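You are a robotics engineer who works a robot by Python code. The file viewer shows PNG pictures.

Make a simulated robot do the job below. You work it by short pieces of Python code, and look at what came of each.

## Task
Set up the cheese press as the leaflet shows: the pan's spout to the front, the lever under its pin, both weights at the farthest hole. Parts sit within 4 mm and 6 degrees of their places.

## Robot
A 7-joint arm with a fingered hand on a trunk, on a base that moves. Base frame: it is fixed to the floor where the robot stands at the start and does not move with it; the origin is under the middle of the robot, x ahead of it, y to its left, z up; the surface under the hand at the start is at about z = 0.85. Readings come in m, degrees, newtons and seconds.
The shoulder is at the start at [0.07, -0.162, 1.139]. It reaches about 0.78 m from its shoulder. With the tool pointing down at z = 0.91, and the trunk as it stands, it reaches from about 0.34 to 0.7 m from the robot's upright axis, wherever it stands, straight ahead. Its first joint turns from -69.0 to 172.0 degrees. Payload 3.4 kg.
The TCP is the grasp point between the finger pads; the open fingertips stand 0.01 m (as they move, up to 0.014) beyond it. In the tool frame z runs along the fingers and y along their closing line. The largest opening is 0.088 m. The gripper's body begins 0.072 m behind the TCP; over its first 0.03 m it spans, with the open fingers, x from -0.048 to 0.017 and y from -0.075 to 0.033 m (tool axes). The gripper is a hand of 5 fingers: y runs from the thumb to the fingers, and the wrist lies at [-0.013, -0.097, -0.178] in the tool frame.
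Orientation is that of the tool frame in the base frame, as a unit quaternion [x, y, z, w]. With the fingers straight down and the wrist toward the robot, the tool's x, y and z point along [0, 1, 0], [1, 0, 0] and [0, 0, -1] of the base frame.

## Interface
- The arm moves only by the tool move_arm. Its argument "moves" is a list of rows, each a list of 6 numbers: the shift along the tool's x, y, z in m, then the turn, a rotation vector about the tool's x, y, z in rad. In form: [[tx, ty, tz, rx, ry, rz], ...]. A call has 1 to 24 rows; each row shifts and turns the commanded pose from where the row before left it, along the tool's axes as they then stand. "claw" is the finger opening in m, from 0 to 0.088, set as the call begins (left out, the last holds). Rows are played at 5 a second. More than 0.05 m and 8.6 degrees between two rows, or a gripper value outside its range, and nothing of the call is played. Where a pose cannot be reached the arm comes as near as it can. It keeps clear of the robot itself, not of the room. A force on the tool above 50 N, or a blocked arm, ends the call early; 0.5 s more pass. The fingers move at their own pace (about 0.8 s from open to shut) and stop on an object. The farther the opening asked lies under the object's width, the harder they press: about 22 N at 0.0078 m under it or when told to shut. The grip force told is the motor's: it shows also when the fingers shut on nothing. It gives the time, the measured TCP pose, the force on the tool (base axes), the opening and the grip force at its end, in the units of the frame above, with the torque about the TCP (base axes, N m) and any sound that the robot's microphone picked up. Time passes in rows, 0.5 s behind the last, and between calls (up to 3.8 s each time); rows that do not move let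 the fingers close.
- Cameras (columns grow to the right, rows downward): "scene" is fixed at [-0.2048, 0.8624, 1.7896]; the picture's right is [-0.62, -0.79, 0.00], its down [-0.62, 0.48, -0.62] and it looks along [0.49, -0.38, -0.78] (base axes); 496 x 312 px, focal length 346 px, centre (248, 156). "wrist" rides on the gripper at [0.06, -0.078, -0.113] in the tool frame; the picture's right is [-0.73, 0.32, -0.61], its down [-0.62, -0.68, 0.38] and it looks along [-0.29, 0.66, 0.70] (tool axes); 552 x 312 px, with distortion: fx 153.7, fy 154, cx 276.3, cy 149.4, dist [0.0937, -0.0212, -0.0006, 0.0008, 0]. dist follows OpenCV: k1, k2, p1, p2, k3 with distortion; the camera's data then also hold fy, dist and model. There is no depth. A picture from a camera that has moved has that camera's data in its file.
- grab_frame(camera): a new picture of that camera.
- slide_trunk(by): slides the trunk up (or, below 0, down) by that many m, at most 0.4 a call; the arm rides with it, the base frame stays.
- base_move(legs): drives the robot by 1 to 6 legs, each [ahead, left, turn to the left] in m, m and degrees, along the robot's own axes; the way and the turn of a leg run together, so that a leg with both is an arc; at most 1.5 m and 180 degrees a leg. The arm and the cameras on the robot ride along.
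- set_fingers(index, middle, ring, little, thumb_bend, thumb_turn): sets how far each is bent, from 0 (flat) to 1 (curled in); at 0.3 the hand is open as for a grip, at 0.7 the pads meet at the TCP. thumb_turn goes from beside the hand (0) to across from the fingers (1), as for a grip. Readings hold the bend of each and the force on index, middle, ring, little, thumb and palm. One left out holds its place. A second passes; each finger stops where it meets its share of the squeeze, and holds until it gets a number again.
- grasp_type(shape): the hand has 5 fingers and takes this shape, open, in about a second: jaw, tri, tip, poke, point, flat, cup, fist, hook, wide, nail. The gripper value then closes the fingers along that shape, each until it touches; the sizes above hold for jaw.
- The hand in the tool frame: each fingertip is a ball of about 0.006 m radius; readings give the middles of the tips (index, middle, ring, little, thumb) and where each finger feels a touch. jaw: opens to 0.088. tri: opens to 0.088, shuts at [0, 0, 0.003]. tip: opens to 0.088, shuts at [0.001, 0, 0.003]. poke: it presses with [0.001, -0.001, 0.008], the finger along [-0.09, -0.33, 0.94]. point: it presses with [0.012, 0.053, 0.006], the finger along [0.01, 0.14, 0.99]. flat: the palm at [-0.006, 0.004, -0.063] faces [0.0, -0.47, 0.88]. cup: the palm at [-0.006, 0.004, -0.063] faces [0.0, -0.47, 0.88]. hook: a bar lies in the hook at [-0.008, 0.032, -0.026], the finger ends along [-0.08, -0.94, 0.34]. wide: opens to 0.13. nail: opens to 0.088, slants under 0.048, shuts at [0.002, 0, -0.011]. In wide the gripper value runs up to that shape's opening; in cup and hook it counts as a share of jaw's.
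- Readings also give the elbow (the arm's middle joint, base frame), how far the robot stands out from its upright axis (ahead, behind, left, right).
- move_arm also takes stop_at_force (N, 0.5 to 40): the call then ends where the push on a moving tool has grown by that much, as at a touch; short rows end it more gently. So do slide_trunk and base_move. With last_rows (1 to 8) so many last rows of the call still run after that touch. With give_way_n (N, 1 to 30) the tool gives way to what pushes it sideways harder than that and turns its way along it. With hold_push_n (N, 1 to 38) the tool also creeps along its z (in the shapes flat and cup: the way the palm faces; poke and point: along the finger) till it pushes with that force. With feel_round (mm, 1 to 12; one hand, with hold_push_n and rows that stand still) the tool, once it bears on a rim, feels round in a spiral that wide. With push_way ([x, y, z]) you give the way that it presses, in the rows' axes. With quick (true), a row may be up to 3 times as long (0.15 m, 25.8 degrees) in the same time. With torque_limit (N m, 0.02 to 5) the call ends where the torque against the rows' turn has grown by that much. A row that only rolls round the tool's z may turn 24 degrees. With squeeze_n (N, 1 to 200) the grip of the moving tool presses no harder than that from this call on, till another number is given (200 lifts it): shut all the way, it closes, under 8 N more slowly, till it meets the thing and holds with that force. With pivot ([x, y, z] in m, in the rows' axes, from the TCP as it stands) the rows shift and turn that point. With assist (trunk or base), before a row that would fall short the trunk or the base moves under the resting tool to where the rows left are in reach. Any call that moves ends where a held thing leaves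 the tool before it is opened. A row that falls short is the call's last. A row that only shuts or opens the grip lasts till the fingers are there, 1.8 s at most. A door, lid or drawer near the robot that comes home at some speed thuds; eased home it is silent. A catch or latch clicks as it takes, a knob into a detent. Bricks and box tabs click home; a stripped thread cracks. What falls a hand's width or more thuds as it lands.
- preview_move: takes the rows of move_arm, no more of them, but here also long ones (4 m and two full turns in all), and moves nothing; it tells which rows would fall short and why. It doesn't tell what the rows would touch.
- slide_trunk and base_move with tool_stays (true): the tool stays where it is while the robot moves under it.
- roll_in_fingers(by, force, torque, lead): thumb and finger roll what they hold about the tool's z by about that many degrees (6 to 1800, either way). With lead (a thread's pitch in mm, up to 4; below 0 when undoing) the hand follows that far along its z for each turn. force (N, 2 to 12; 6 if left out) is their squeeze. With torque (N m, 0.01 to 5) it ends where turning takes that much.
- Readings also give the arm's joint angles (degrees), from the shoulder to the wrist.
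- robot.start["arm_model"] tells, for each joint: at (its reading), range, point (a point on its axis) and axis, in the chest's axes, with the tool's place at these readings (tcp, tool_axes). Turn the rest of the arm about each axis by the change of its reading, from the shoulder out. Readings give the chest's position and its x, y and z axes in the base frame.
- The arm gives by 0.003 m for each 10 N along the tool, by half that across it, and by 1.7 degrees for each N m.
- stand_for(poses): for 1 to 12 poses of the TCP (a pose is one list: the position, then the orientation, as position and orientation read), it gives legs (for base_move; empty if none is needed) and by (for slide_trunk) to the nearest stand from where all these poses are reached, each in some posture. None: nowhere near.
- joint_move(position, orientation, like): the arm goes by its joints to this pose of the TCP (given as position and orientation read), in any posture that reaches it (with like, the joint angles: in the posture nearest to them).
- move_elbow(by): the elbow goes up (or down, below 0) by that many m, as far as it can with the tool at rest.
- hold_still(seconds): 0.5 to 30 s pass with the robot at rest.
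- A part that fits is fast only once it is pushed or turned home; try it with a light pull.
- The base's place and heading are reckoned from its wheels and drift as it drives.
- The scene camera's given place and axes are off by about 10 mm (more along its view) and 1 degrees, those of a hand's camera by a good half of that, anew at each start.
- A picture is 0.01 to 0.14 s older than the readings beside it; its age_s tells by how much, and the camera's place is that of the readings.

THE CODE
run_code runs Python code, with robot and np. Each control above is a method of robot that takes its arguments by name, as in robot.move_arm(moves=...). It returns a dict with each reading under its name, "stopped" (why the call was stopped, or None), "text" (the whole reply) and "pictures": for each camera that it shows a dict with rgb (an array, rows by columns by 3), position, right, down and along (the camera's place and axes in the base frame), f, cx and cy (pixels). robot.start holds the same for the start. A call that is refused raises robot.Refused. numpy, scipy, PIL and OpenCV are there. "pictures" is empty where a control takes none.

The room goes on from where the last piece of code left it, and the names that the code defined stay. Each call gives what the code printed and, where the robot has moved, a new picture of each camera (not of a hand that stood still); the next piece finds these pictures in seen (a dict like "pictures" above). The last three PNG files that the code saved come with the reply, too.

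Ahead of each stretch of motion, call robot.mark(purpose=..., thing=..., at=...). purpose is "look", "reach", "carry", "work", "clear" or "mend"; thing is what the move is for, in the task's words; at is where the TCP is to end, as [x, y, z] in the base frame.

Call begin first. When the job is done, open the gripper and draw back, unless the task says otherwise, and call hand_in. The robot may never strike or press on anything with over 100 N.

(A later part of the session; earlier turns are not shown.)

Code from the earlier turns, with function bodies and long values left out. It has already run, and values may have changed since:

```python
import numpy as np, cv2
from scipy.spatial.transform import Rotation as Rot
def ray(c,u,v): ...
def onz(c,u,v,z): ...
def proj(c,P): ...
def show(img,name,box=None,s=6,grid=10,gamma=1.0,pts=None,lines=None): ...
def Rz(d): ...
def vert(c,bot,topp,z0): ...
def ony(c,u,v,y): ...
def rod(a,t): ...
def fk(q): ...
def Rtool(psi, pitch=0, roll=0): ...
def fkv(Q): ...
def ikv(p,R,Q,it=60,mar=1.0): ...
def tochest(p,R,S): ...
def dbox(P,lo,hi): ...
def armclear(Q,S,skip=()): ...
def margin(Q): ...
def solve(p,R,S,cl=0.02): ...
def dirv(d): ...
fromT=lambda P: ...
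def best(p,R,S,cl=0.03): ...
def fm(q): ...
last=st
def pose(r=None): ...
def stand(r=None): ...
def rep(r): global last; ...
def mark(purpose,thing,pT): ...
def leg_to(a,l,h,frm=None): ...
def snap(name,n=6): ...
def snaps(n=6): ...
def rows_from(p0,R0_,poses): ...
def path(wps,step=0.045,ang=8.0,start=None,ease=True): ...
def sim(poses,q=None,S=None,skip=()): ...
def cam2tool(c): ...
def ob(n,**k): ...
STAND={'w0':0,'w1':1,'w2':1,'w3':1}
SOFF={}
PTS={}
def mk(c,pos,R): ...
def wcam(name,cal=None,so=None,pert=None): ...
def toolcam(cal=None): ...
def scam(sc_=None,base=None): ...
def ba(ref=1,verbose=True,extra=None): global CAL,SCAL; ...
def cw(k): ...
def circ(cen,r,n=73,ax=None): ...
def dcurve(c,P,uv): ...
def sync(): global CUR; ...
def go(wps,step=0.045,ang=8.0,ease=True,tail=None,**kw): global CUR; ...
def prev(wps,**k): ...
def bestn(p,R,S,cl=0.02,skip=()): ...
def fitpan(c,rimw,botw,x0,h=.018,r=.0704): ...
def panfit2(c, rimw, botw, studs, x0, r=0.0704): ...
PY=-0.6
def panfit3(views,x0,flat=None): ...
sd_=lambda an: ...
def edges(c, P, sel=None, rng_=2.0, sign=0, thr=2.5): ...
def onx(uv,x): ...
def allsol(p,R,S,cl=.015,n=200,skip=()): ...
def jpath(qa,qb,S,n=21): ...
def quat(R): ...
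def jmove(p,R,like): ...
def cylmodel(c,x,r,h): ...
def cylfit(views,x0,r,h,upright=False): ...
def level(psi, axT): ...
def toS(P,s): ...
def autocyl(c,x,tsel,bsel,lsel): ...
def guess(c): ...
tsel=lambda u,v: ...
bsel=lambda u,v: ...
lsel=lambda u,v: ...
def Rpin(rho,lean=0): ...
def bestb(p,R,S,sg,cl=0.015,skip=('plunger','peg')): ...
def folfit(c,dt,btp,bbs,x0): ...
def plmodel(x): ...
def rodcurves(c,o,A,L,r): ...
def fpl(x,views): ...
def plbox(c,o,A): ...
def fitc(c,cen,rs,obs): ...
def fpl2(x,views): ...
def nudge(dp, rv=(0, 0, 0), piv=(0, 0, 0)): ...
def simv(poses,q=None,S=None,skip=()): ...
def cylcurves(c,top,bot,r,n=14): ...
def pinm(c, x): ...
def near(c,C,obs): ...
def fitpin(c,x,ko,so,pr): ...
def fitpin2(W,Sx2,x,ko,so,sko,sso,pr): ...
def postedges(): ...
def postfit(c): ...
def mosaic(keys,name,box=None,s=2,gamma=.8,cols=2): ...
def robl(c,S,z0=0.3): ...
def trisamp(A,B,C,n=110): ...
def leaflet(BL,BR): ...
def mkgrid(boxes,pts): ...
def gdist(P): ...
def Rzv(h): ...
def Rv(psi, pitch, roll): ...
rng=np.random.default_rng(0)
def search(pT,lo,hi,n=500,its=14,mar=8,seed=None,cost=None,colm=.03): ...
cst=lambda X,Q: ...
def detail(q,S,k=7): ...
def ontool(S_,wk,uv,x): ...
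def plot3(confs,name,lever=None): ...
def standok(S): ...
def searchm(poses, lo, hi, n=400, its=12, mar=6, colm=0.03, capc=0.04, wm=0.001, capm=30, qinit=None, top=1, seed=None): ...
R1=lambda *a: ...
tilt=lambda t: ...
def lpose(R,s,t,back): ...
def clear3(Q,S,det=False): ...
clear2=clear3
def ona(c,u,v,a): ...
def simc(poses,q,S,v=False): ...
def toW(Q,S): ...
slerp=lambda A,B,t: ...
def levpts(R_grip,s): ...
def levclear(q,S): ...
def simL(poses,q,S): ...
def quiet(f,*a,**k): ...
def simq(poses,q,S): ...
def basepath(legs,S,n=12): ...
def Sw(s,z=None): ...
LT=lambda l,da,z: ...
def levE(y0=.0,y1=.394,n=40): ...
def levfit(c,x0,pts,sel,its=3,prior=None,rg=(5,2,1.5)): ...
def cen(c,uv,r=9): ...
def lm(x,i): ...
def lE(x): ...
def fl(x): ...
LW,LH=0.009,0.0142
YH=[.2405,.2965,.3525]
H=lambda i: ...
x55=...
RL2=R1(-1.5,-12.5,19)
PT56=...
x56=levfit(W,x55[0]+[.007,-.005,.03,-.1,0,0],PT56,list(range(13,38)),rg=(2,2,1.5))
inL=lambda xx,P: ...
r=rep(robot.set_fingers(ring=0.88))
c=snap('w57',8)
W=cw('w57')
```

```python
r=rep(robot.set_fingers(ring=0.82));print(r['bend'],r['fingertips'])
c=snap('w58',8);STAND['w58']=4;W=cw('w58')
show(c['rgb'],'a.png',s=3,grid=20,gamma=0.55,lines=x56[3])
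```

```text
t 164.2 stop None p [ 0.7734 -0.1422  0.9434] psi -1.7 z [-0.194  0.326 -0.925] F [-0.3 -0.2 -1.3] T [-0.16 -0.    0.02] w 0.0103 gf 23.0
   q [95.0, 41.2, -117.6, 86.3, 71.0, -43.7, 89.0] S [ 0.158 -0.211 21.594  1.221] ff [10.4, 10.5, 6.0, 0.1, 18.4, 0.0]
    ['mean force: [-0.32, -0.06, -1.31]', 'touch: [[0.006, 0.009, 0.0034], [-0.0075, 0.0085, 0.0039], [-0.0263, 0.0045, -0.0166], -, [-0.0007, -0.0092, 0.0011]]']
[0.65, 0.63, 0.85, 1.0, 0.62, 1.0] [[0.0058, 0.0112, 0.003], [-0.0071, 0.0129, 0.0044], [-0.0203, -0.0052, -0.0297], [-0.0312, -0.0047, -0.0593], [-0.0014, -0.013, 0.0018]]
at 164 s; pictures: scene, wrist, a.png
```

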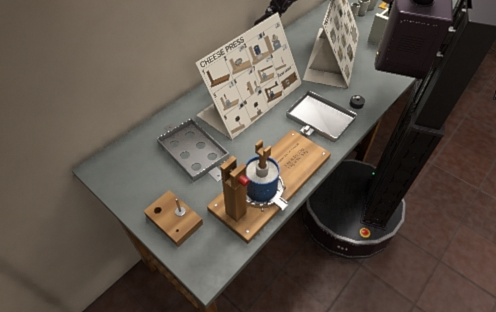

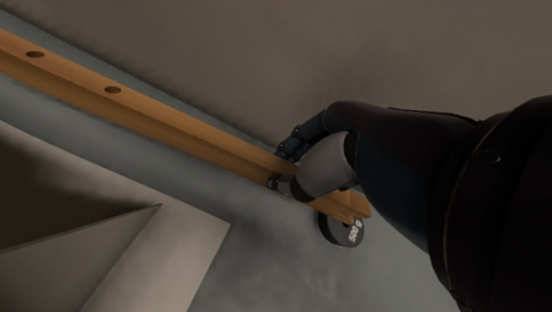

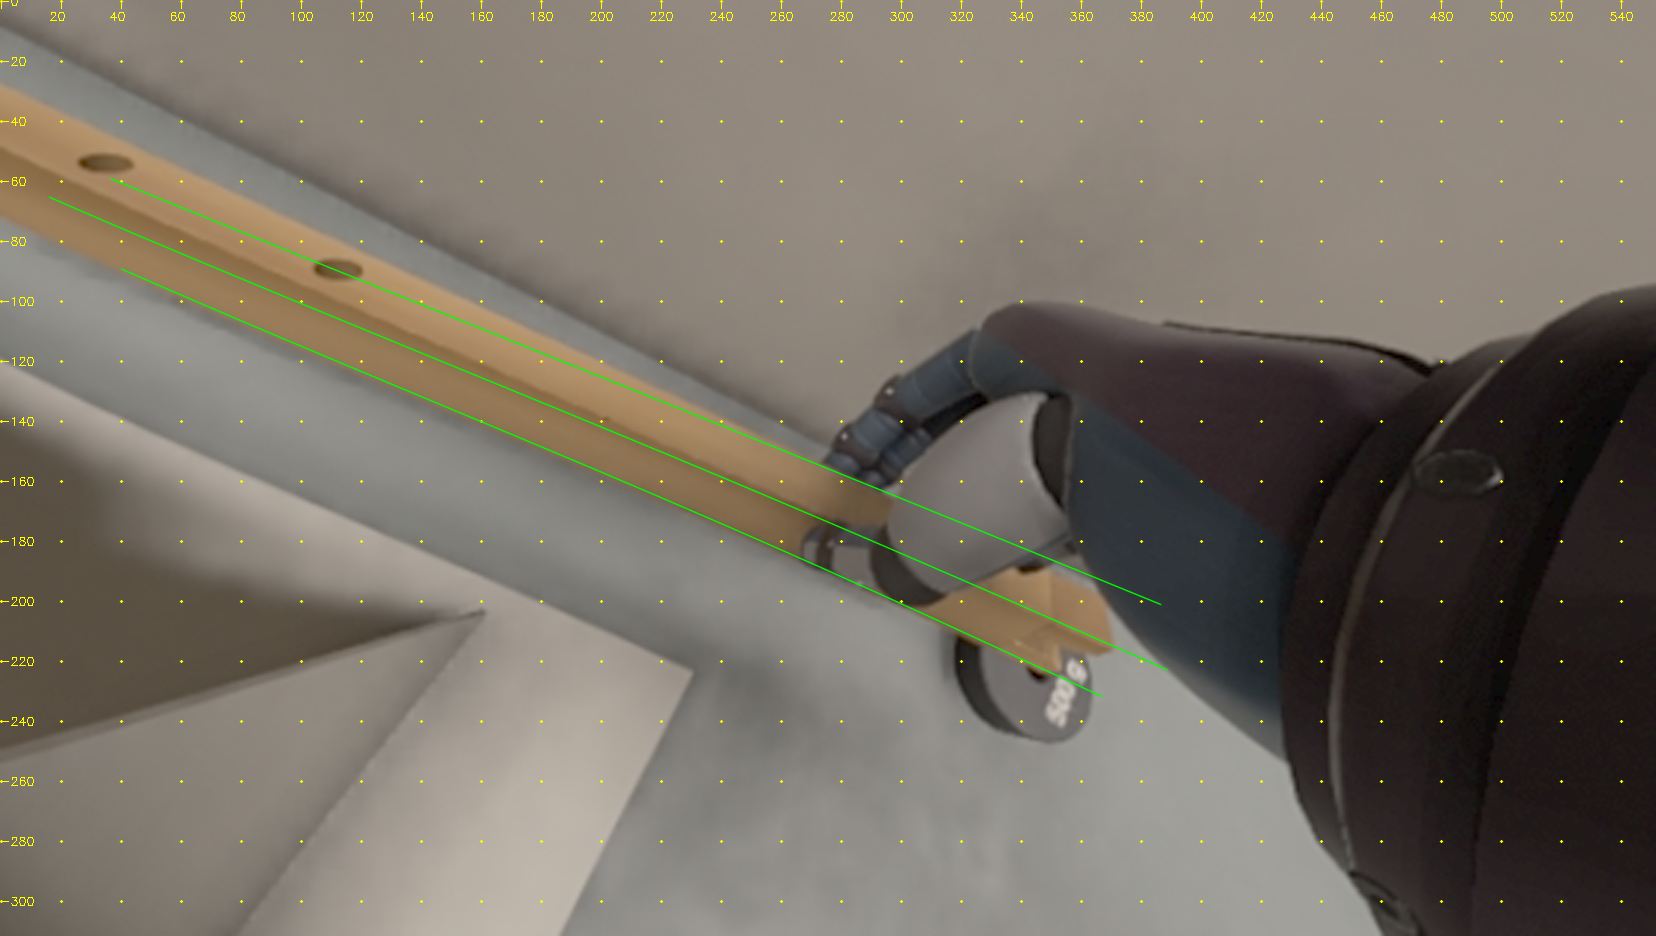

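```python
PT58=[(H(0),cen(W,(112.3,89.3))[0],.5),(H(1),cen(W,(35,53.7),12)[0],.8),((-LW,0,LH),(370.5,215.5),1),((-LW,.0205,LH),(349.7,207),1.),((LW,.0205,LH),(349.5,189.5),1.5),((-LW,0,-LH),(347,224),1.5)]
x58=levfit(W,x56[0]+[0,0,-.02,.2,0,0],PT58,list(range(13,34)),rg=(4,2,1.5))
print([inL(x58,p) for p in [(-.0263,.0045,-.0166),(-.024,.02,-.066),(-.034,.008,-.039),(-.038,.013,-.067),(-.031,0,-.083),(-.013,-.097,-.178),(.006,.011,.003),(-.007,.013,.004),(-.001,-.013,.002)]])
print(x58[2].round(3))
show(W['rgb'],'a.png',s=3,grid=0,gamma=0.55,lines=x58[3])
show(W['rgb'],'b.png',box=(300,165,410,255),s=11,grid=10,gamma=0.55,lines=x58[3])
```

```text
end [ 0.7815 -0.2317  0.9358] far [0.7687 0.1621 0.9388] yaw 1.9 rise 0.4 roll 16.4 rms 0.43 [18, 20, 20] tcp in lever [0.0005 0.0923 0.0072]
[array([0.0026, 0.0618, 0.0144]), array([0.0141, 0.0468, 0.0627]), array([0.004 , 0.0469, 0.0332]), array([0.0065, 0.0337, 0.0585]), array([-0.0075,  0.0358,  0.075 ]), array([-0.1114,  0.0275,  0.1639]), array([0.0119, 0.0982, 0.0071]), array([0.0135, 0.0862, 0.002 ]), array([-0.0123,  0.0928,  0.0041])]
[[ 0.035  0.943  0.331]
 [ 0.996 -0.06   0.067]
 [ 0.083  0.328 -0.941]]
at 164 s; pictures: a.png, b.png
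```

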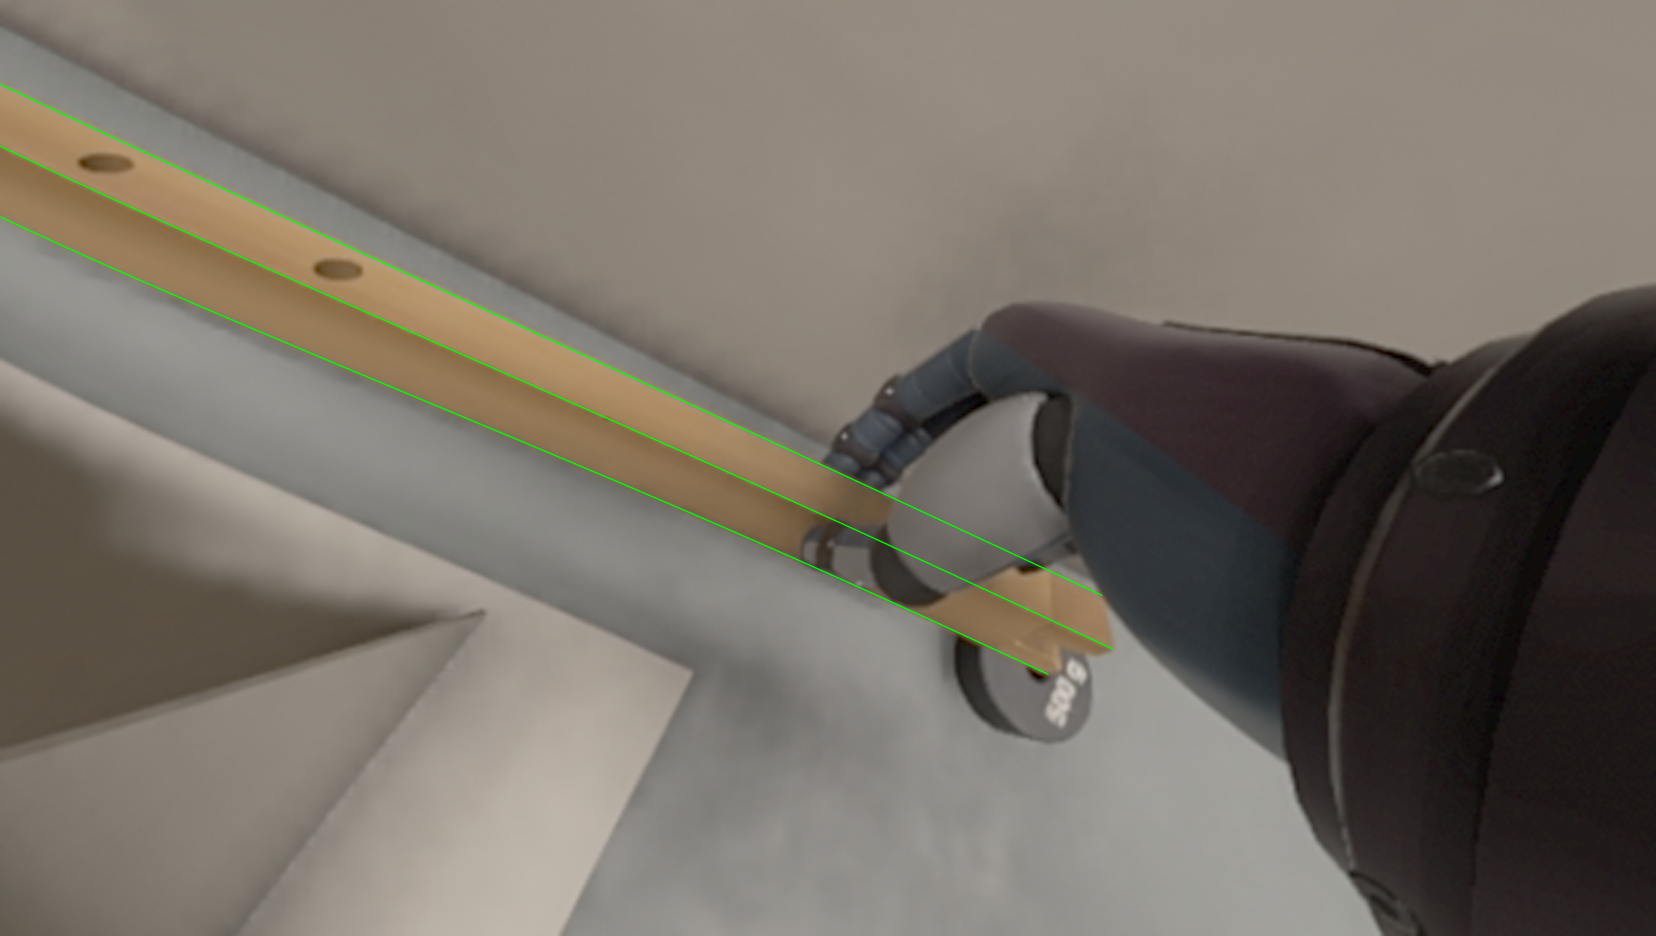

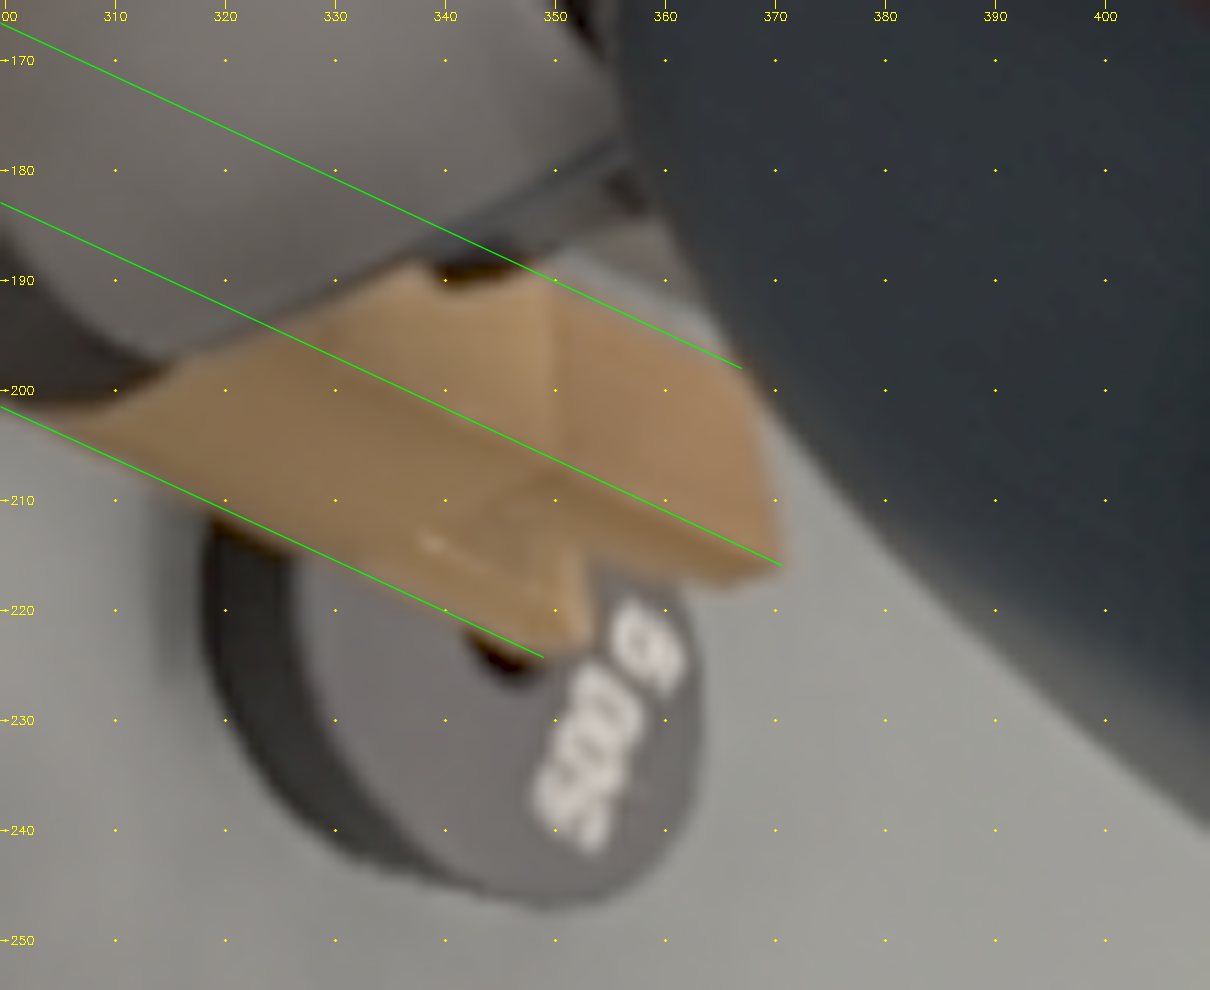

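```python
LO,LA=x58[1].copy(),x58[2].copy()
PIN=np.array([.3138,.525,1.0833]);SEAT=0.0165
def lp(t,back,dz=0.,LO=None,LA=None,dx=0.):
    LO=globals()['LO'] if LO is None else LO;LA=globals()['LA'] if LA is None else LA
    A=tilt(t)@Rz(180+PY);o=PIN+A@np.array([dx,-SEAT+back,dz]);R=A@LA.T;return o-R@LO,R
print(lp(10,.05)[0],lp(10,0)[0],lp(0,0)[0],lp(0,0)[1].round(2))
IGN=True
ch=[lp(10,.055),lp(10,0),lp(0,0)]
for qi in ([108,7,-123,121,133,-51,-50],[-6,116,-74,108,129,-45,-134],[60,70,-100,100,140,-50,-100]):
  for hr in ((0,25),(25,50),(50,90)):
    S_,Q_=searchm(ch,[-.35,-.25,hr[0],1.25],[.24,1.1,hr[1],1.45],qinit=qi,n=240,its=10,colm=.04)
  print()
print([round(clear2(last['joint angles'],Sw(4,z))[0],3) for z in np.arange(1.22,1.46,.02)],last['trunk travel left (down, up)'])
```

```text
[0.31204907 0.40241056 1.11221431] [0.31256471 0.45164825 1.1035319 ] [0.31253959 0.44924966 1.09048559] [[-0.04 -1.   -0.09]
 [-0.94  0.07 -0.33]
 [ 0.33  0.07 -0.94]]
S [ 0.161  0.327 25.     1.395] cl 0.031 e 0.000 m 22 [  93.    7. -125.  120.  134.  -53.  -60.] [  90.    4. -123.  114.  130.  -49.  -65.]
S [ 0.116  0.309 45.954  1.442] cl 0.031 e 0.000 m 22 [  83.   35. -125.  120.  121.  -55.  -59.] [  81.   32. -121.  114.  119.  -50.  -65.]
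S [-4.2000e-02  6.1300e-01  6.3811e+01  1.4460e+00] cl 0.031 e 0.000 m 30 [ -16.  109.  -74.  112.  131.  -45. -137.] [ -13.  107.  -71.  113.  134.  -44. -141.]

S [ 0.158  0.329 25.     1.382] cl 0.031 e 0.000 m 23 [  96.    8. -124.  121.  136.  -53.  -61.] [  93.    5. -122.  115.  132.  -49.  -66.]
S [-4.900e-02  6.740e-01  5.000e+01  1.415e+00] cl 0.031 e 0.000 m 28 [ -32.  119.  -55.  111.  131.  -51. -142.] [ -28.  115.  -51.  112.  132.  -51. -144.]
S [-4.1000e-02  6.0900e-01  6.6056e+01  1.4500e+00] cl 0.031 e 0.000 m 30 [  -9.  108.  -82.  112.  130.  -45. -137.] [  -6.  106.  -79.  112.  133.  -43. -141.]

S [ 0.164  0.333 23.707  1.408] cl 0.031 e 0.000 m 22 [  90.    7. -125.  119.  130.  -53.  -59.] [  88.    4. -122.  113.  127.  -50.  -64.]
S [-4.3000e-02  6.6400e-01  4.7355e+01  1.4050e+00] cl 0.031 e 0.000 m 25 [ -33.  122.  -50.  115.  130.  -52. -138.] [ -30.  118.  -44.  116.  131.  -52. -140.]
S [-3.900e-02  5.760e-01  7.596e+01  1.450e+00] cl 0.031 e 0.000 m 30 [  23.  110. -114.  112.  128.  -46. -135.] [  26.  108. -112.  112.  133.  -44. -140.]

[np.float64(0.032), np.float64(0.027), np.float64(0.029), np.float64(0.04), np.float64(0.055), np.float64(0.06), np.float64(0.06), np.float64(0.06), np.float64(0.06), np.float64(0.06), np.float64(0.06), np.float64(0.06)] [-0.704, 0.236]
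at 164 s; pictures: none, as the robot has not moved
```

```python
mark('carry','lever',lp(0,0)[0])
rep(robot.slide_trunk(by=0.222))
c=snap('w59',8);STAND['w59']=4;W=cw('w59');S59=snaps(6)
show(c['rgb'],'a.png',s=3,grid=0,gamma=0.6,lines=x58[3])
LP=np.linspace([0,0,0],[0,.394,0],14)@LA.T+LO
S=Sw(4);SP=(0.158,0.329,23,S[3]);qn=np.array(last['joint angles'])
pre,Rpre=lp(6,.075);pre=pre+[0,0,.035]
pT=Rz(S[2]-SP[2])@(pre-[SP[0],SP[1],0])+[S[0],S[1],0];RT=Rz(S[2]-SP[2])@Rpre;print(pre,pT)
w=[(np.array([.70,-.11,1.185]),Rz(30)@LA.T),(np.array([.56,-.06,1.185]),Rz(95)@LA.T),(np.array([.42,-.08,1.17]),Rz(155)@LA.T),(pT,RT)]
q2=simL(path(w,start=(W['tcp'],W['Rt']),ang=14,step=.08)[1],qn,S)
q3=simL([lp(10,.04),lp(10,0),lp(0,0)],q2,SP)
```

```text
t 167.3 stop None p [ 0.7724 -0.1442  1.1653] psi -1.8 z [-0.192  0.328 -0.925] F [ 0.3  0.2 -2.1] T [-0.16  0.01 -0.01] w 0.0103 gf 23.1
   q [95.9, 41.4, -117.8, 86.8, 71.6, -44.1, 88.9] S [ 0.159 -0.21  21.594  1.438] ff [10.4, 10.4, 6.0, 0.0, 18.3, 0.0]
    ['touch: [[0.0062, 0.0093, 0.0031], [-0.0067, 0.0088, 0.0039], [-0.0266, 0.0061, -0.0159], -, [-0.0014, -0.0088, 0.0022]]']
[0.31177072 0.37583066 1.14120487] [ 0.32163863 -0.16342422  1.14120487]
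     [ 0.761 -0.133  1.171] [  96.   44. -118.   93.   65.  -41.   90.] e 0.000 cl 0.079 m 29 [0.045 0.143 0.466]
     [ 0.726 -0.12   1.182] [  97.   47. -119.  104.   52.  -38.   91.] e 0.000 cl 0.111 m 28 [0.047 0.143 0.438]
     [ 0.693 -0.107  1.185] [  97.   50. -119.  111.   44.  -33.   87.] e 0.000 cl 0.131 m 28 [0.048 0.143 0.365]
     [ 0.662 -0.094  1.185] [ 102.   47. -126.  111.   53.  -22.   73.] e 0.000 cl 0.128 m 21 [0.048 0.143 0.281]
     [ 0.633 -0.08   1.185] [ 111.   38. -141.  109.   69.   -6.   58.] e 0.000 cl 0.126 m 6 [0.048 0.143 0.204]
     [ 0.603 -0.068  1.185] [ 113.   32. -145.  107.    2.    8.  118.] e 0.000 cl 0.129 m 2 [0.048 0.143 0.138]
     [ 0.574 -0.061  1.185] [ 112.   30. -143.  106.   -1.   17.  114.] e 0.000 cl 0.136 m 4 [0.051 0.143 0.094]
     [ 0.543 -0.06   1.185] [ 111.   27. -141.  105.   -5.   25.  110.] e 0.000 cl 0.143 m 6 [0.067 0.143 0.085]
     [ 0.512 -0.063  1.183] [ 109.   24. -139.  104.   -9.   32.  105.] e 0.000 cl 0.138 m 8 [0.091 0.143 0.087]
     [ 0.481 -0.067  1.179] [ 108.   20. -138.  105.  -12.   38.  101.] e 0.000 cl 0.131 m 9 [0.091 0.143 0.091]
     [ 0.447 -0.074  1.174] [ 108.   15. -137.  106.  -16.   43.   97.] e 0.000 cl 0.123 m 10 [0.098 0.143 0.096]
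     [ 0.407 -0.085  1.168] [ 107.    9. -136.  109.  -19.   45.   94.] e 0.000 cl 0.113 m 11 [0.116 0.143 0.104]
     [ 0.351 -0.133  1.151] [ 106.    2. -139.  119.  -24.   40.   94.] e 0.000 cl 0.098 m 8 [0.14  0.143 0.112]
     [ 0.322 -0.163  1.141] [ 105.   -3. -141.  124.  -27.   36.   95.] e 0.000 cl 0.079 m 6 [0.158 0.143 0.119]
     [0.312 0.412 1.11 ] [  98.   -9. -140.  110.  -25.   43.   96.] e 0.000 cl 0.044 m 7 [-0.015  0.143  0.135]
     [0.313 0.452 1.104] [  96.  -13. -138.  101.  -23.   49.   96.] e 0.000 cl 0.034 m 9 [-0.015  0.143  0.135]
     [0.313 0.449 1.09 ] [  96.   -9. -139.  107.  -28.   38.   92.] e 0.000 cl 0.031 m 8 [-0.015  0.143  0.143]
at 167 s; pictures: scene, wrist, a.png
```

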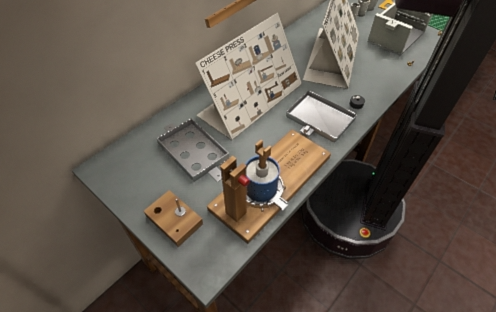

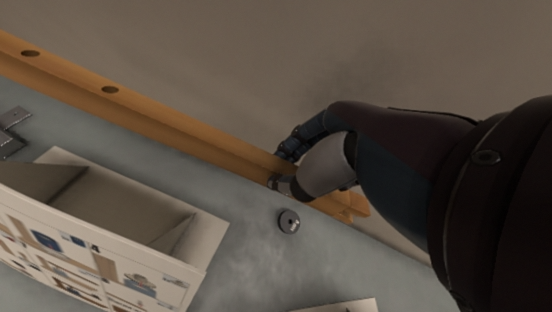

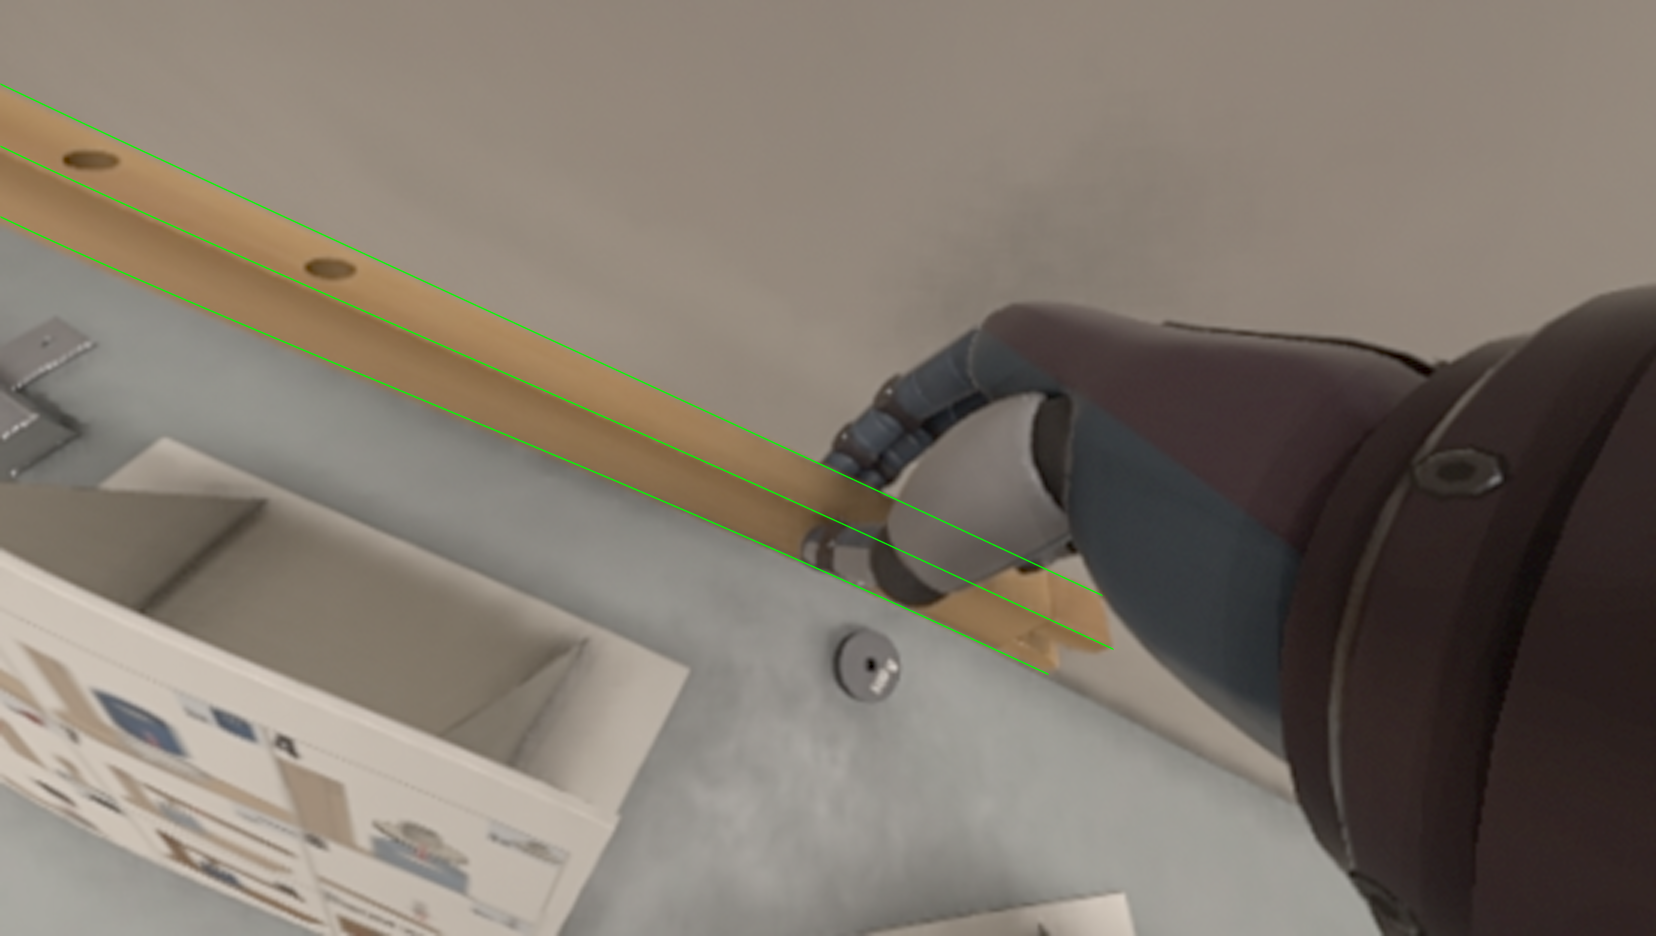

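```python
def levc(Q,S):
    P,R=toW(Q,S);W_=P[:,None]+np.einsum('nij,kj->nki',R,LP);pc=(W_-[S[0],S[1],S[3]])@Rz(S[2])
    return np.minimum(gdist(W_).min(1),np.minimum(dbox(pc,[-.03,-.1,-.16],[.11,.1,.06]).min(1),dbox(pc,[-.17,-.115,-1.2],[-.055,.115,.1]).min(1)))-.015
Ry=lambda d:Rot.from_euler('y',d,degrees=True).as_matrix()
out=[]
for k in range(160):
    rl=rng.uniform(4,18,2);p1=np.r_[rng.uniform([.66,-.16],[.76,-.04]),1.18];p2=np.r_[rng.uniform([.5,-.2],[.68,.05]),1.18];p3=np.r_[rng.uniform([.38,-.22],[.52,.0]),1.17]
    w=[(p1,Rz(40)@Ry(16)@LA.T),(p2,Rz(100)@Ry(rl[0])@LA.T),(p3,Rz(155)@Ry(rl[1]*.5)@LA.T),(pT,RT)]
    ps=path(w,start=(W['tcp'],W['Rt']),ang=13,step=.075)[1];Q,e,c_,m=simq(ps,qn,S)
    if e>.001 or Q[:,5].max()>-18: continue
    Q2,e2,c2,m2=simq([lp(10,.04),lp(10,0),lp(0,0)],Q[-1],SP);lc=levc(Q,S).min()
    out.append((min(m.min(),22)+min(m2.min(),22)+300*min(lc,.04)+300*min(c_.min(),.05)-.5*len(Q)-1000*e2,m.min(),m2.min(),lc,c_.min(),len(Q),w,Q,Q2))
out.sort(key=lambda o:-o[0]);print(len(out))
for o in out[:5]: print(np.round(o[:6],3),[x[0].round(2).tolist() for x in o[6]],o[7][-1].round(),o[8][-1].round())
if out: print(out[0][7].round())
```

```text
160
[4.6931e+01 1.6928e+01 1.1409e+01 3.7000e-02 7.9000e-02 1.5000e+01] [[0.67, -0.16, 1.18], [0.57, -0.18, 1.18], [0.41, -0.18, 1.17], [0.32, -0.16, 1.14]] [  80.   17. -114.  124.  115.  -63.  -51.] [  74.    8. -113.  107.  113.  -62.  -60.]
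[4.6040e+01 1.6711e+01 1.0510e+01 3.8000e-02 7.7000e-02 1.5000e+01] [[0.67, -0.14, 1.18], [0.53, -0.09, 1.18], [0.39, -0.08, 1.17], [0.32, -0.16, 1.14]] [  79.   18. -113.  124.  115.  -64.  -51.] [  73.    8. -112.  107.  113.  -63.  -59.]
[4.5800e+01 1.6637e+01 1.0452e+01 3.7000e-02 7.8000e-02 1.5000e+01] [[0.66, -0.09, 1.18], [0.53, -0.1, 1.18], [0.38, -0.14, 1.17], [0.32, -0.16, 1.14]] [  79.   18. -113.  124.  115.  -64.  -51.] [  73.    8. -112.  107.  113.  -63.  -59.]
[4.4928e+01 1.4942e+01 1.1217e+01 3.8000e-02 7.7000e-02 1.5000e+01] [[0.66, -0.09, 1.18], [0.51, -0.14, 1.18], [0.45, -0.15, 1.17], [0.32, -0.16, 1.14]] [  80.   17. -114.  124.  115.  -63.  -51.] [  73.    8. -113.  107.  113.  -62.  -60.]
[4.4857e+01 1.6594e+01 1.0418e+01 3.6000e-02 7.9000e-02 1.6000e+01] [[0.66, -0.12, 1.18], [0.63, -0.11, 1.18], [0.39, -0.03, 1.17], [0.32, -0.16, 1.14]] [  79.   18. -113.  124.  115.  -64.  -51.] [  73.    8. -112.  107.  112.  -63.  -59.]
[[  97.   45. -118.   92.   72.  -42.   83.]
 [  99.   49. -119.  101.   75.  -40.   72.]
 [ 100.   53. -120.  106.   80.  -38.   57.]
 [ 101.   55. -121.  109.   89.  -37.   39.]
 [ 100.   56. -120.  109.   99.  -39.   20.]
 [  98.   56. -117.  109.  107.  -43.    2.]
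 [  97.   56. -115.  109.  112.  -47.  -12.]
 [  96.   55. -114.  110.  115.  -52.  -23.]
 [  94.   53. -112.  112.  117.  -56.  -32.]
 [  93.   51. -112.  116.  118.  -58.  -40.]
 [  91.   48. -111.  120.  118.  -60.  -45.]
 [  90.   43. -111.  124.  117.  -61.  -48.]
 [  88.   35. -112.  127.  116.  -61.  -50.]
 [  83.   24. -113.  126.  116.  -62.  -51.]
 [  80.   17. -114.  124.  115.  -63.  -51.]]
at 167 s; pictures: none, as the robot has not moved
```

```python
def mkw(SP):
    pT=Rz(S[2]-SP[2])@(pre-[SP[0],SP[1],0])+[S[0],S[1],0];RT=Rz(S[2]-SP[2])@Rpre;tot=180+S[2]-SP[2]
    return [(np.array([.67,-.14,1.18]),Rz(40)@Ry(16)@LA.T),(np.array([.55,-.14,1.18]),Rz(.56*tot)@Ry(12)@LA.T),(np.array([.41,-.165,1.17]),Rz(.86*tot)@Ry(5)@LA.T),(pT,RT)]
for h in (22,32,42,55):
  for l in (.30,.35,.40):
    a=.2-.038+.055*np.cos(np.radians(h))-.115*np.sin(np.radians(h));SP=(a,l,h,S[3])
    Q,e,c_,m=simq(path(mkw(SP),start=(W['tcp'],W['Rt']),ang=13,step=.075)[1],qn,S);Q2,e2,c2,m2=simq([lp(10,.04),lp(10,0),lp(0,0)],Q[-1],SP)
    print(h,l,round(a,3),'e %.3f %.3f m %.0f %.0f cl %.3f lev %.3f %.3f'%(e,e2,m.min(),m2.min(),c_.min(),levc(Q,S).min(),standok(np.array([SP]))[0]),Q2[1].round())
```

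```text
22 0.3 0.17 e 0.000 0.000 m 17 9 cl 0.077 lev 0.038 0.038 [  72.   -3. -111.   94.  121.  -72.  -57.]
22 0.35 0.17 e 0.000 0.000 m 15 13 cl 0.072 lev 0.038 0.038 [  73.    5. -113.  106.  118.  -68.  -54.]
22 0.4 0.17 e 0.000 0.000 m 7 15 cl 0.062 lev 0.038 0.031 [  73.   12. -116.  116.  113.  -66.  -51.]
32 0.3 0.148 e 0.000 0.000 m 17 13 cl 0.077 lev 0.038 0.038 [  74.   10. -111.  100.  122.  -68.  -57.]
32 0.35 0.148 e 0.000 0.000 m 12 16 cl 0.077 lev 0.038 0.038 [  75.   17. -114.  111.  118.  -65.  -54.]
32 0.4 0.148 e 0.000 0.000 m 4 16 cl 0.066 lev 0.037 0.038 [  75.   25. -117.  120.  112.  -62.  -52.]
42 0.3 0.126 e 0.000 0.000 m 14 16 cl 0.076 lev 0.027 0.038 [  76.   23. -112.  105.  122.  -65.  -58.]
42 0.35 0.126 e 0.000 0.000 m 8 19 cl 0.076 lev 0.029 0.038 [  76.   30. -115.  115.  118.  -62.  -56.]
42 0.4 0.126 e 0.002 0.000 m 2 13 cl 0.071 lev 0.032 0.038 [  76.   38. -119.  124.  112.  -59.  -54.]
55 0.3 0.099 e 0.000 0.000 m 11 20 cl 0.075 lev 0.003 0.038 [  78.   41. -116.  111.  123.  -61.  -61.]
55 0.35 0.099 e 0.000 0.000 m 5 16 cl 0.075 lev -0.003 0.038 [  79.   48. -121.  121.  118.  -58.  -60.]
55 0.4 0.099 e 0.009 0.000 m 2 10 cl 0.075 lev 0.006 0.038 [  81.   55. -127.  128.  112.  -55.  -60.]
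at 167 s; pictures: none, as the robot has not moved
```

```python
SP=(0.152,0.325,30,S[3]);sync()
w=mkw(SP);wo=[(toS(p,4),R) for p,R in w]
rows,ps=path(wo,step=0.04,ang=7,start=CUR);print(len(rows))
Q,e,c_,m=simq([(p+SOFF[4],R) for p,R in ps],last['joint angles'],S);print(e,c_.min(),m.min(),levc(Q,S).round(3))
print(robot.preview_move(moves=rows_from(*CUR,ps[1::2]+[ps[-1]]))['text'].split('fingertips')[0])
r=rep(robot.move_arm(moves=rows[:2]));CUR=ps[1];print(r['bend'])
if r['finger forces'][2]>3 and not r['stopped']:
    for i in range(2,len(rows),24):
        r=rep(robot.move_arm(moves=rows[i:i+24]));CUR=ps[min(i+24,len(rows))-1]
        if r['stopped']: break
c=snap('w60',8);STAND['w60']=4;W=cw('w60');S60=snaps(8);print(r['bend'],W['tcp'])
show(c['rgb'],'a.png',s=3,grid=20,gamma=0.6,lines=x58[3])
```

```text
26
9.416548523296598e-13 0.06866531703875069 16.1382979099118 [0.052 0.035 0.038 0.041 0.044 0.049 0.055 0.059 0.062 0.061 0.058 0.052
 0.047 0.046 0.044 0.045 0.044 0.046 0.047 0.054 0.065 0.08  0.097 0.111
 0.117 0.12 ]
every row is in reach

t 168.3 stop None p [ 0.7411 -0.1431  1.172 ] psi 8.8 z [-0.245  0.282 -0.928] F [ 0.6  0.4 -1.4] T [-0.17 -0.03 -0.02] w 0.0103 gf 22.5
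   q [97.3, 44.8, -117.6, 93.8, 72.8, -42.7, 80.1] S [ 0.158 -0.21  21.594  1.438] ff [10.7, 10.3, 5.9, 0.0, 18.7, 0.0]
    ['touch: [[0.0056, 0.0093, 0.0029], [-0.0067, 0.0089, 0.0041], [-0.0258, 0.0067, -0.0147], -, [-0.0007, -0.0097, 0.0023]]', "joints allow a turn about the tool's z of: [90.0, -20.0]"]
[0.65, 0.63, 0.84, 1.0, 0.62, 1.0]
t 173.5 stop None p [ 0.3235 -0.1803  1.1412] psi 167.0 z [-0.145 -0.4   -0.905] F [-0.1 -0.4 -2.2] T [ 0.18 -0.    0.01] w 0.0103 gf 22.3
   q [78.9, 24.4, -113.5, 126.7, 112.8, -61.6, -48.7] S [ 0.159 -0.21  21.594  1.44 ] ff [10.1, 9.8, 5.6, 0.0, 19.4, 0.1]
    ['touch: [[0.0062, 0.0081, 0.0035], [-0.0075, 0.0092, 0.0036], [-0.0256, 0.0064, -0.0149], -, [-0.0013, -0.0089, 0.002]]', "joints allow a turn about the tool's z of: [40.0, -110.0]"]
[0.65, 0.63, 0.84, 1.0, 0.62, 1.0] [ 0.33160398 -0.17759668  1.1398716 ]
at 174 s; pictures: scene, wrist, a.png
```

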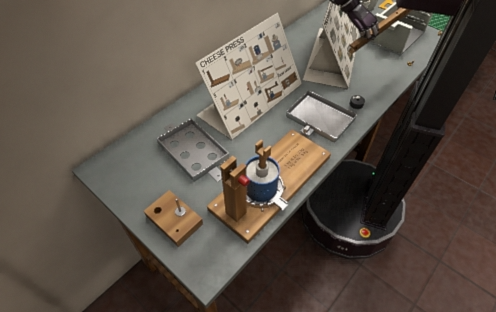

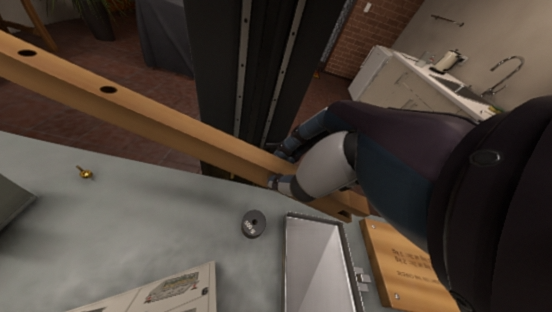

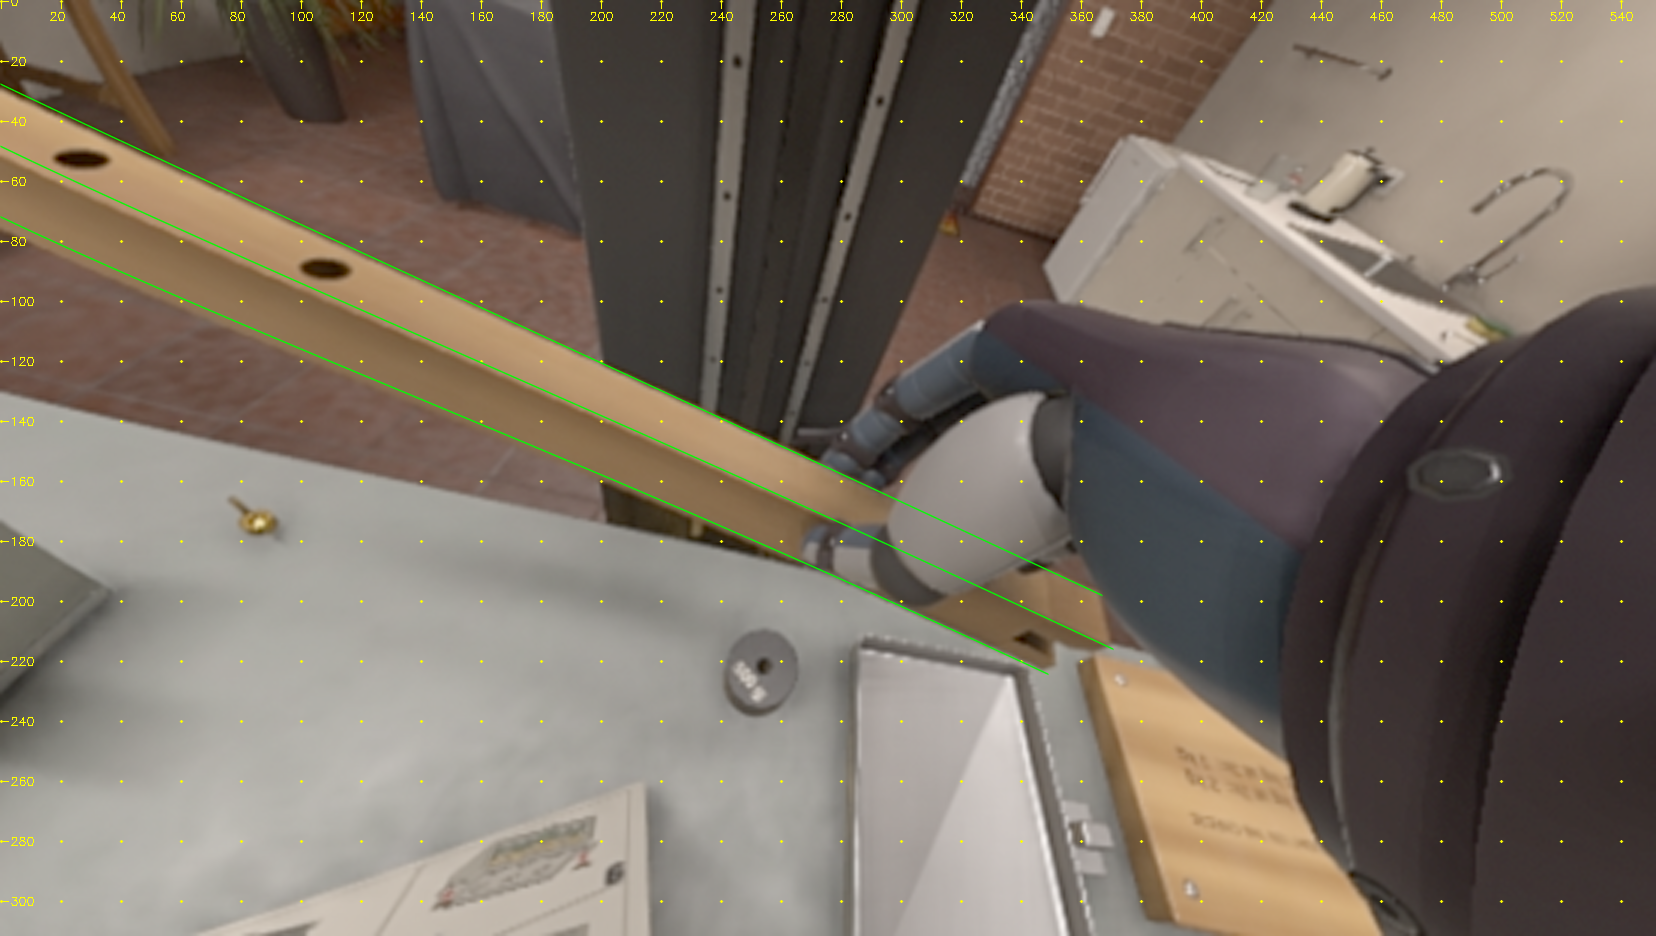

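```python
print([onz(W,*uv,.852).round(3) for uv in [(0,130),(100,151.5),(200,173),(275,190),(380,216)]],onz(W,254,221.5,.875).round(4),onz(W,373,226,.8795).round(4),onz(W,396.7,296,.8795).round(4),PTS['s3'].round(4),PTS['s4'].round(4))
S=Sw(4);cpos=np.array(W['position'])
for uv in [(185,0),(193,80),(201,165),(345,0),(290,130)]:
    d=ray(W,*uv)@Rz(S[2]);o=(cpos-[S[0],S[1],0])@Rz(S[2]);print(uv,(o+d*(-.055-o[0])/d[0]).round(3))
SPo=tuple(toS([SP[0],SP[1],0],4)[:2])+(SP[2],);leg=leg_to(*SPo);B=basepath([leg],Sw(4));qn=np.array(last['joint angles'])
print(leg,standok(B).round(3),clear2(np.tile(qn,(len(B),1)),B).round(3),[levc(qn[None],b)[0].round(3) for b in B],toW(qn,B[-1])[0])
```

```text
[array([ 0.189, -0.769,  0.852]), array([ 0.188, -0.568,  0.852]), array([ 0.191, -0.336,  0.852]), array([ 0.193, -0.121,  0.852]), array([0.196, 0.215, 0.852])] [ 0.2958 -0.1665  0.875 ] [0.245  0.1527 0.8795] [0.3773 0.1528 0.8795] [0.2453 0.1585 0.8795] [0.3766 0.1576 0.8799]
(185, 0) [-0.055 -0.114  1.202]
(193, 80) [-0.055 -0.119  1.101]
(201, 165) [-0.055 -0.129  0.848]
(345, 0) [-0.055  0.105  1.252]
(290, 130) [-0.055  0.108  0.989]
[0.22060524531555356, 0.48001899927018427, 8.3] [0.042 0.038 0.035 0.032 0.03  0.029 0.028 0.028 0.028 0.03  0.031 0.034] [0.086 0.086 0.086 0.086 0.086 0.086 0.086 0.086 0.086 0.086 0.086 0.086] [np.float64(0.123), np.float64(0.123), np.float64(0.123), np.float64(0.123), np.float64(0.123), np.float64(0.123), np.float64(0.123), np.float64(0.118), np.float64(0.07), np.float64(0.029), np.float64(0.019), np.float64(0.019)] [[0.31647074 0.37619035 1.14055974]]
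at 174 s; pictures: none, as the robot has not moved
```

```python
SP=(0.145,0.325,30,S[3]);SPo=tuple(toS([SP[0],SP[1],0],4)[:2])+(SP[2],)
rep(robot.base_move(legs=[leg_to(*SPo)]))
c=snap('w61',8);STAND['w61']=5;SOFF[5]=SOFF[4].copy();W=cw('w61');S61=snaps(10);print(last['bend'],W['tcp'])
LM=['s1','s2','s3','s4','st1','st2','st3','st4','ptFR','ptBR','ptFL','pBR','pFR','slB']
show(c['rgb'],'a.png',s=3,grid=20,gamma=0.6,lines=x58[3],pts=proj(W,np.array([PTS[k] for k in LM])))
show(S61['rgb'],'c.png',box=(200,60,360,220),s=7,grid=10,gamma=0.7)
```

```text
t 176.7 stop None p [0.3024 0.3712 1.1413] psi 174.7 z [-0.09  -0.422 -0.902] F [ 0.5 -0.1 -0.7] T [ 0.13  0.01 -0.02] w 0.0103 gf 22.4
   q [78.8, 24.3, -113.5, 126.5, 113.1, -61.8, -48.7] S [ 0.142  0.318 29.318  1.442] ff [10.0, 9.8, 5.6, 0.0, 19.4, 0.0]
    ['touch: [[0.0052, 0.0073, 0.0027], [-0.0076, 0.0085, 0.0045], [-0.0261, 0.0078, -0.0146], -, [-0.0008, -0.0091, 0.0011]]']
[0.65, 0.63, 0.84, 1.0, 0.62, 1.0] [0.30933257 0.37359793 1.14106689]
at 177 s; pictures: scene, wrist, a.png, c.png
```

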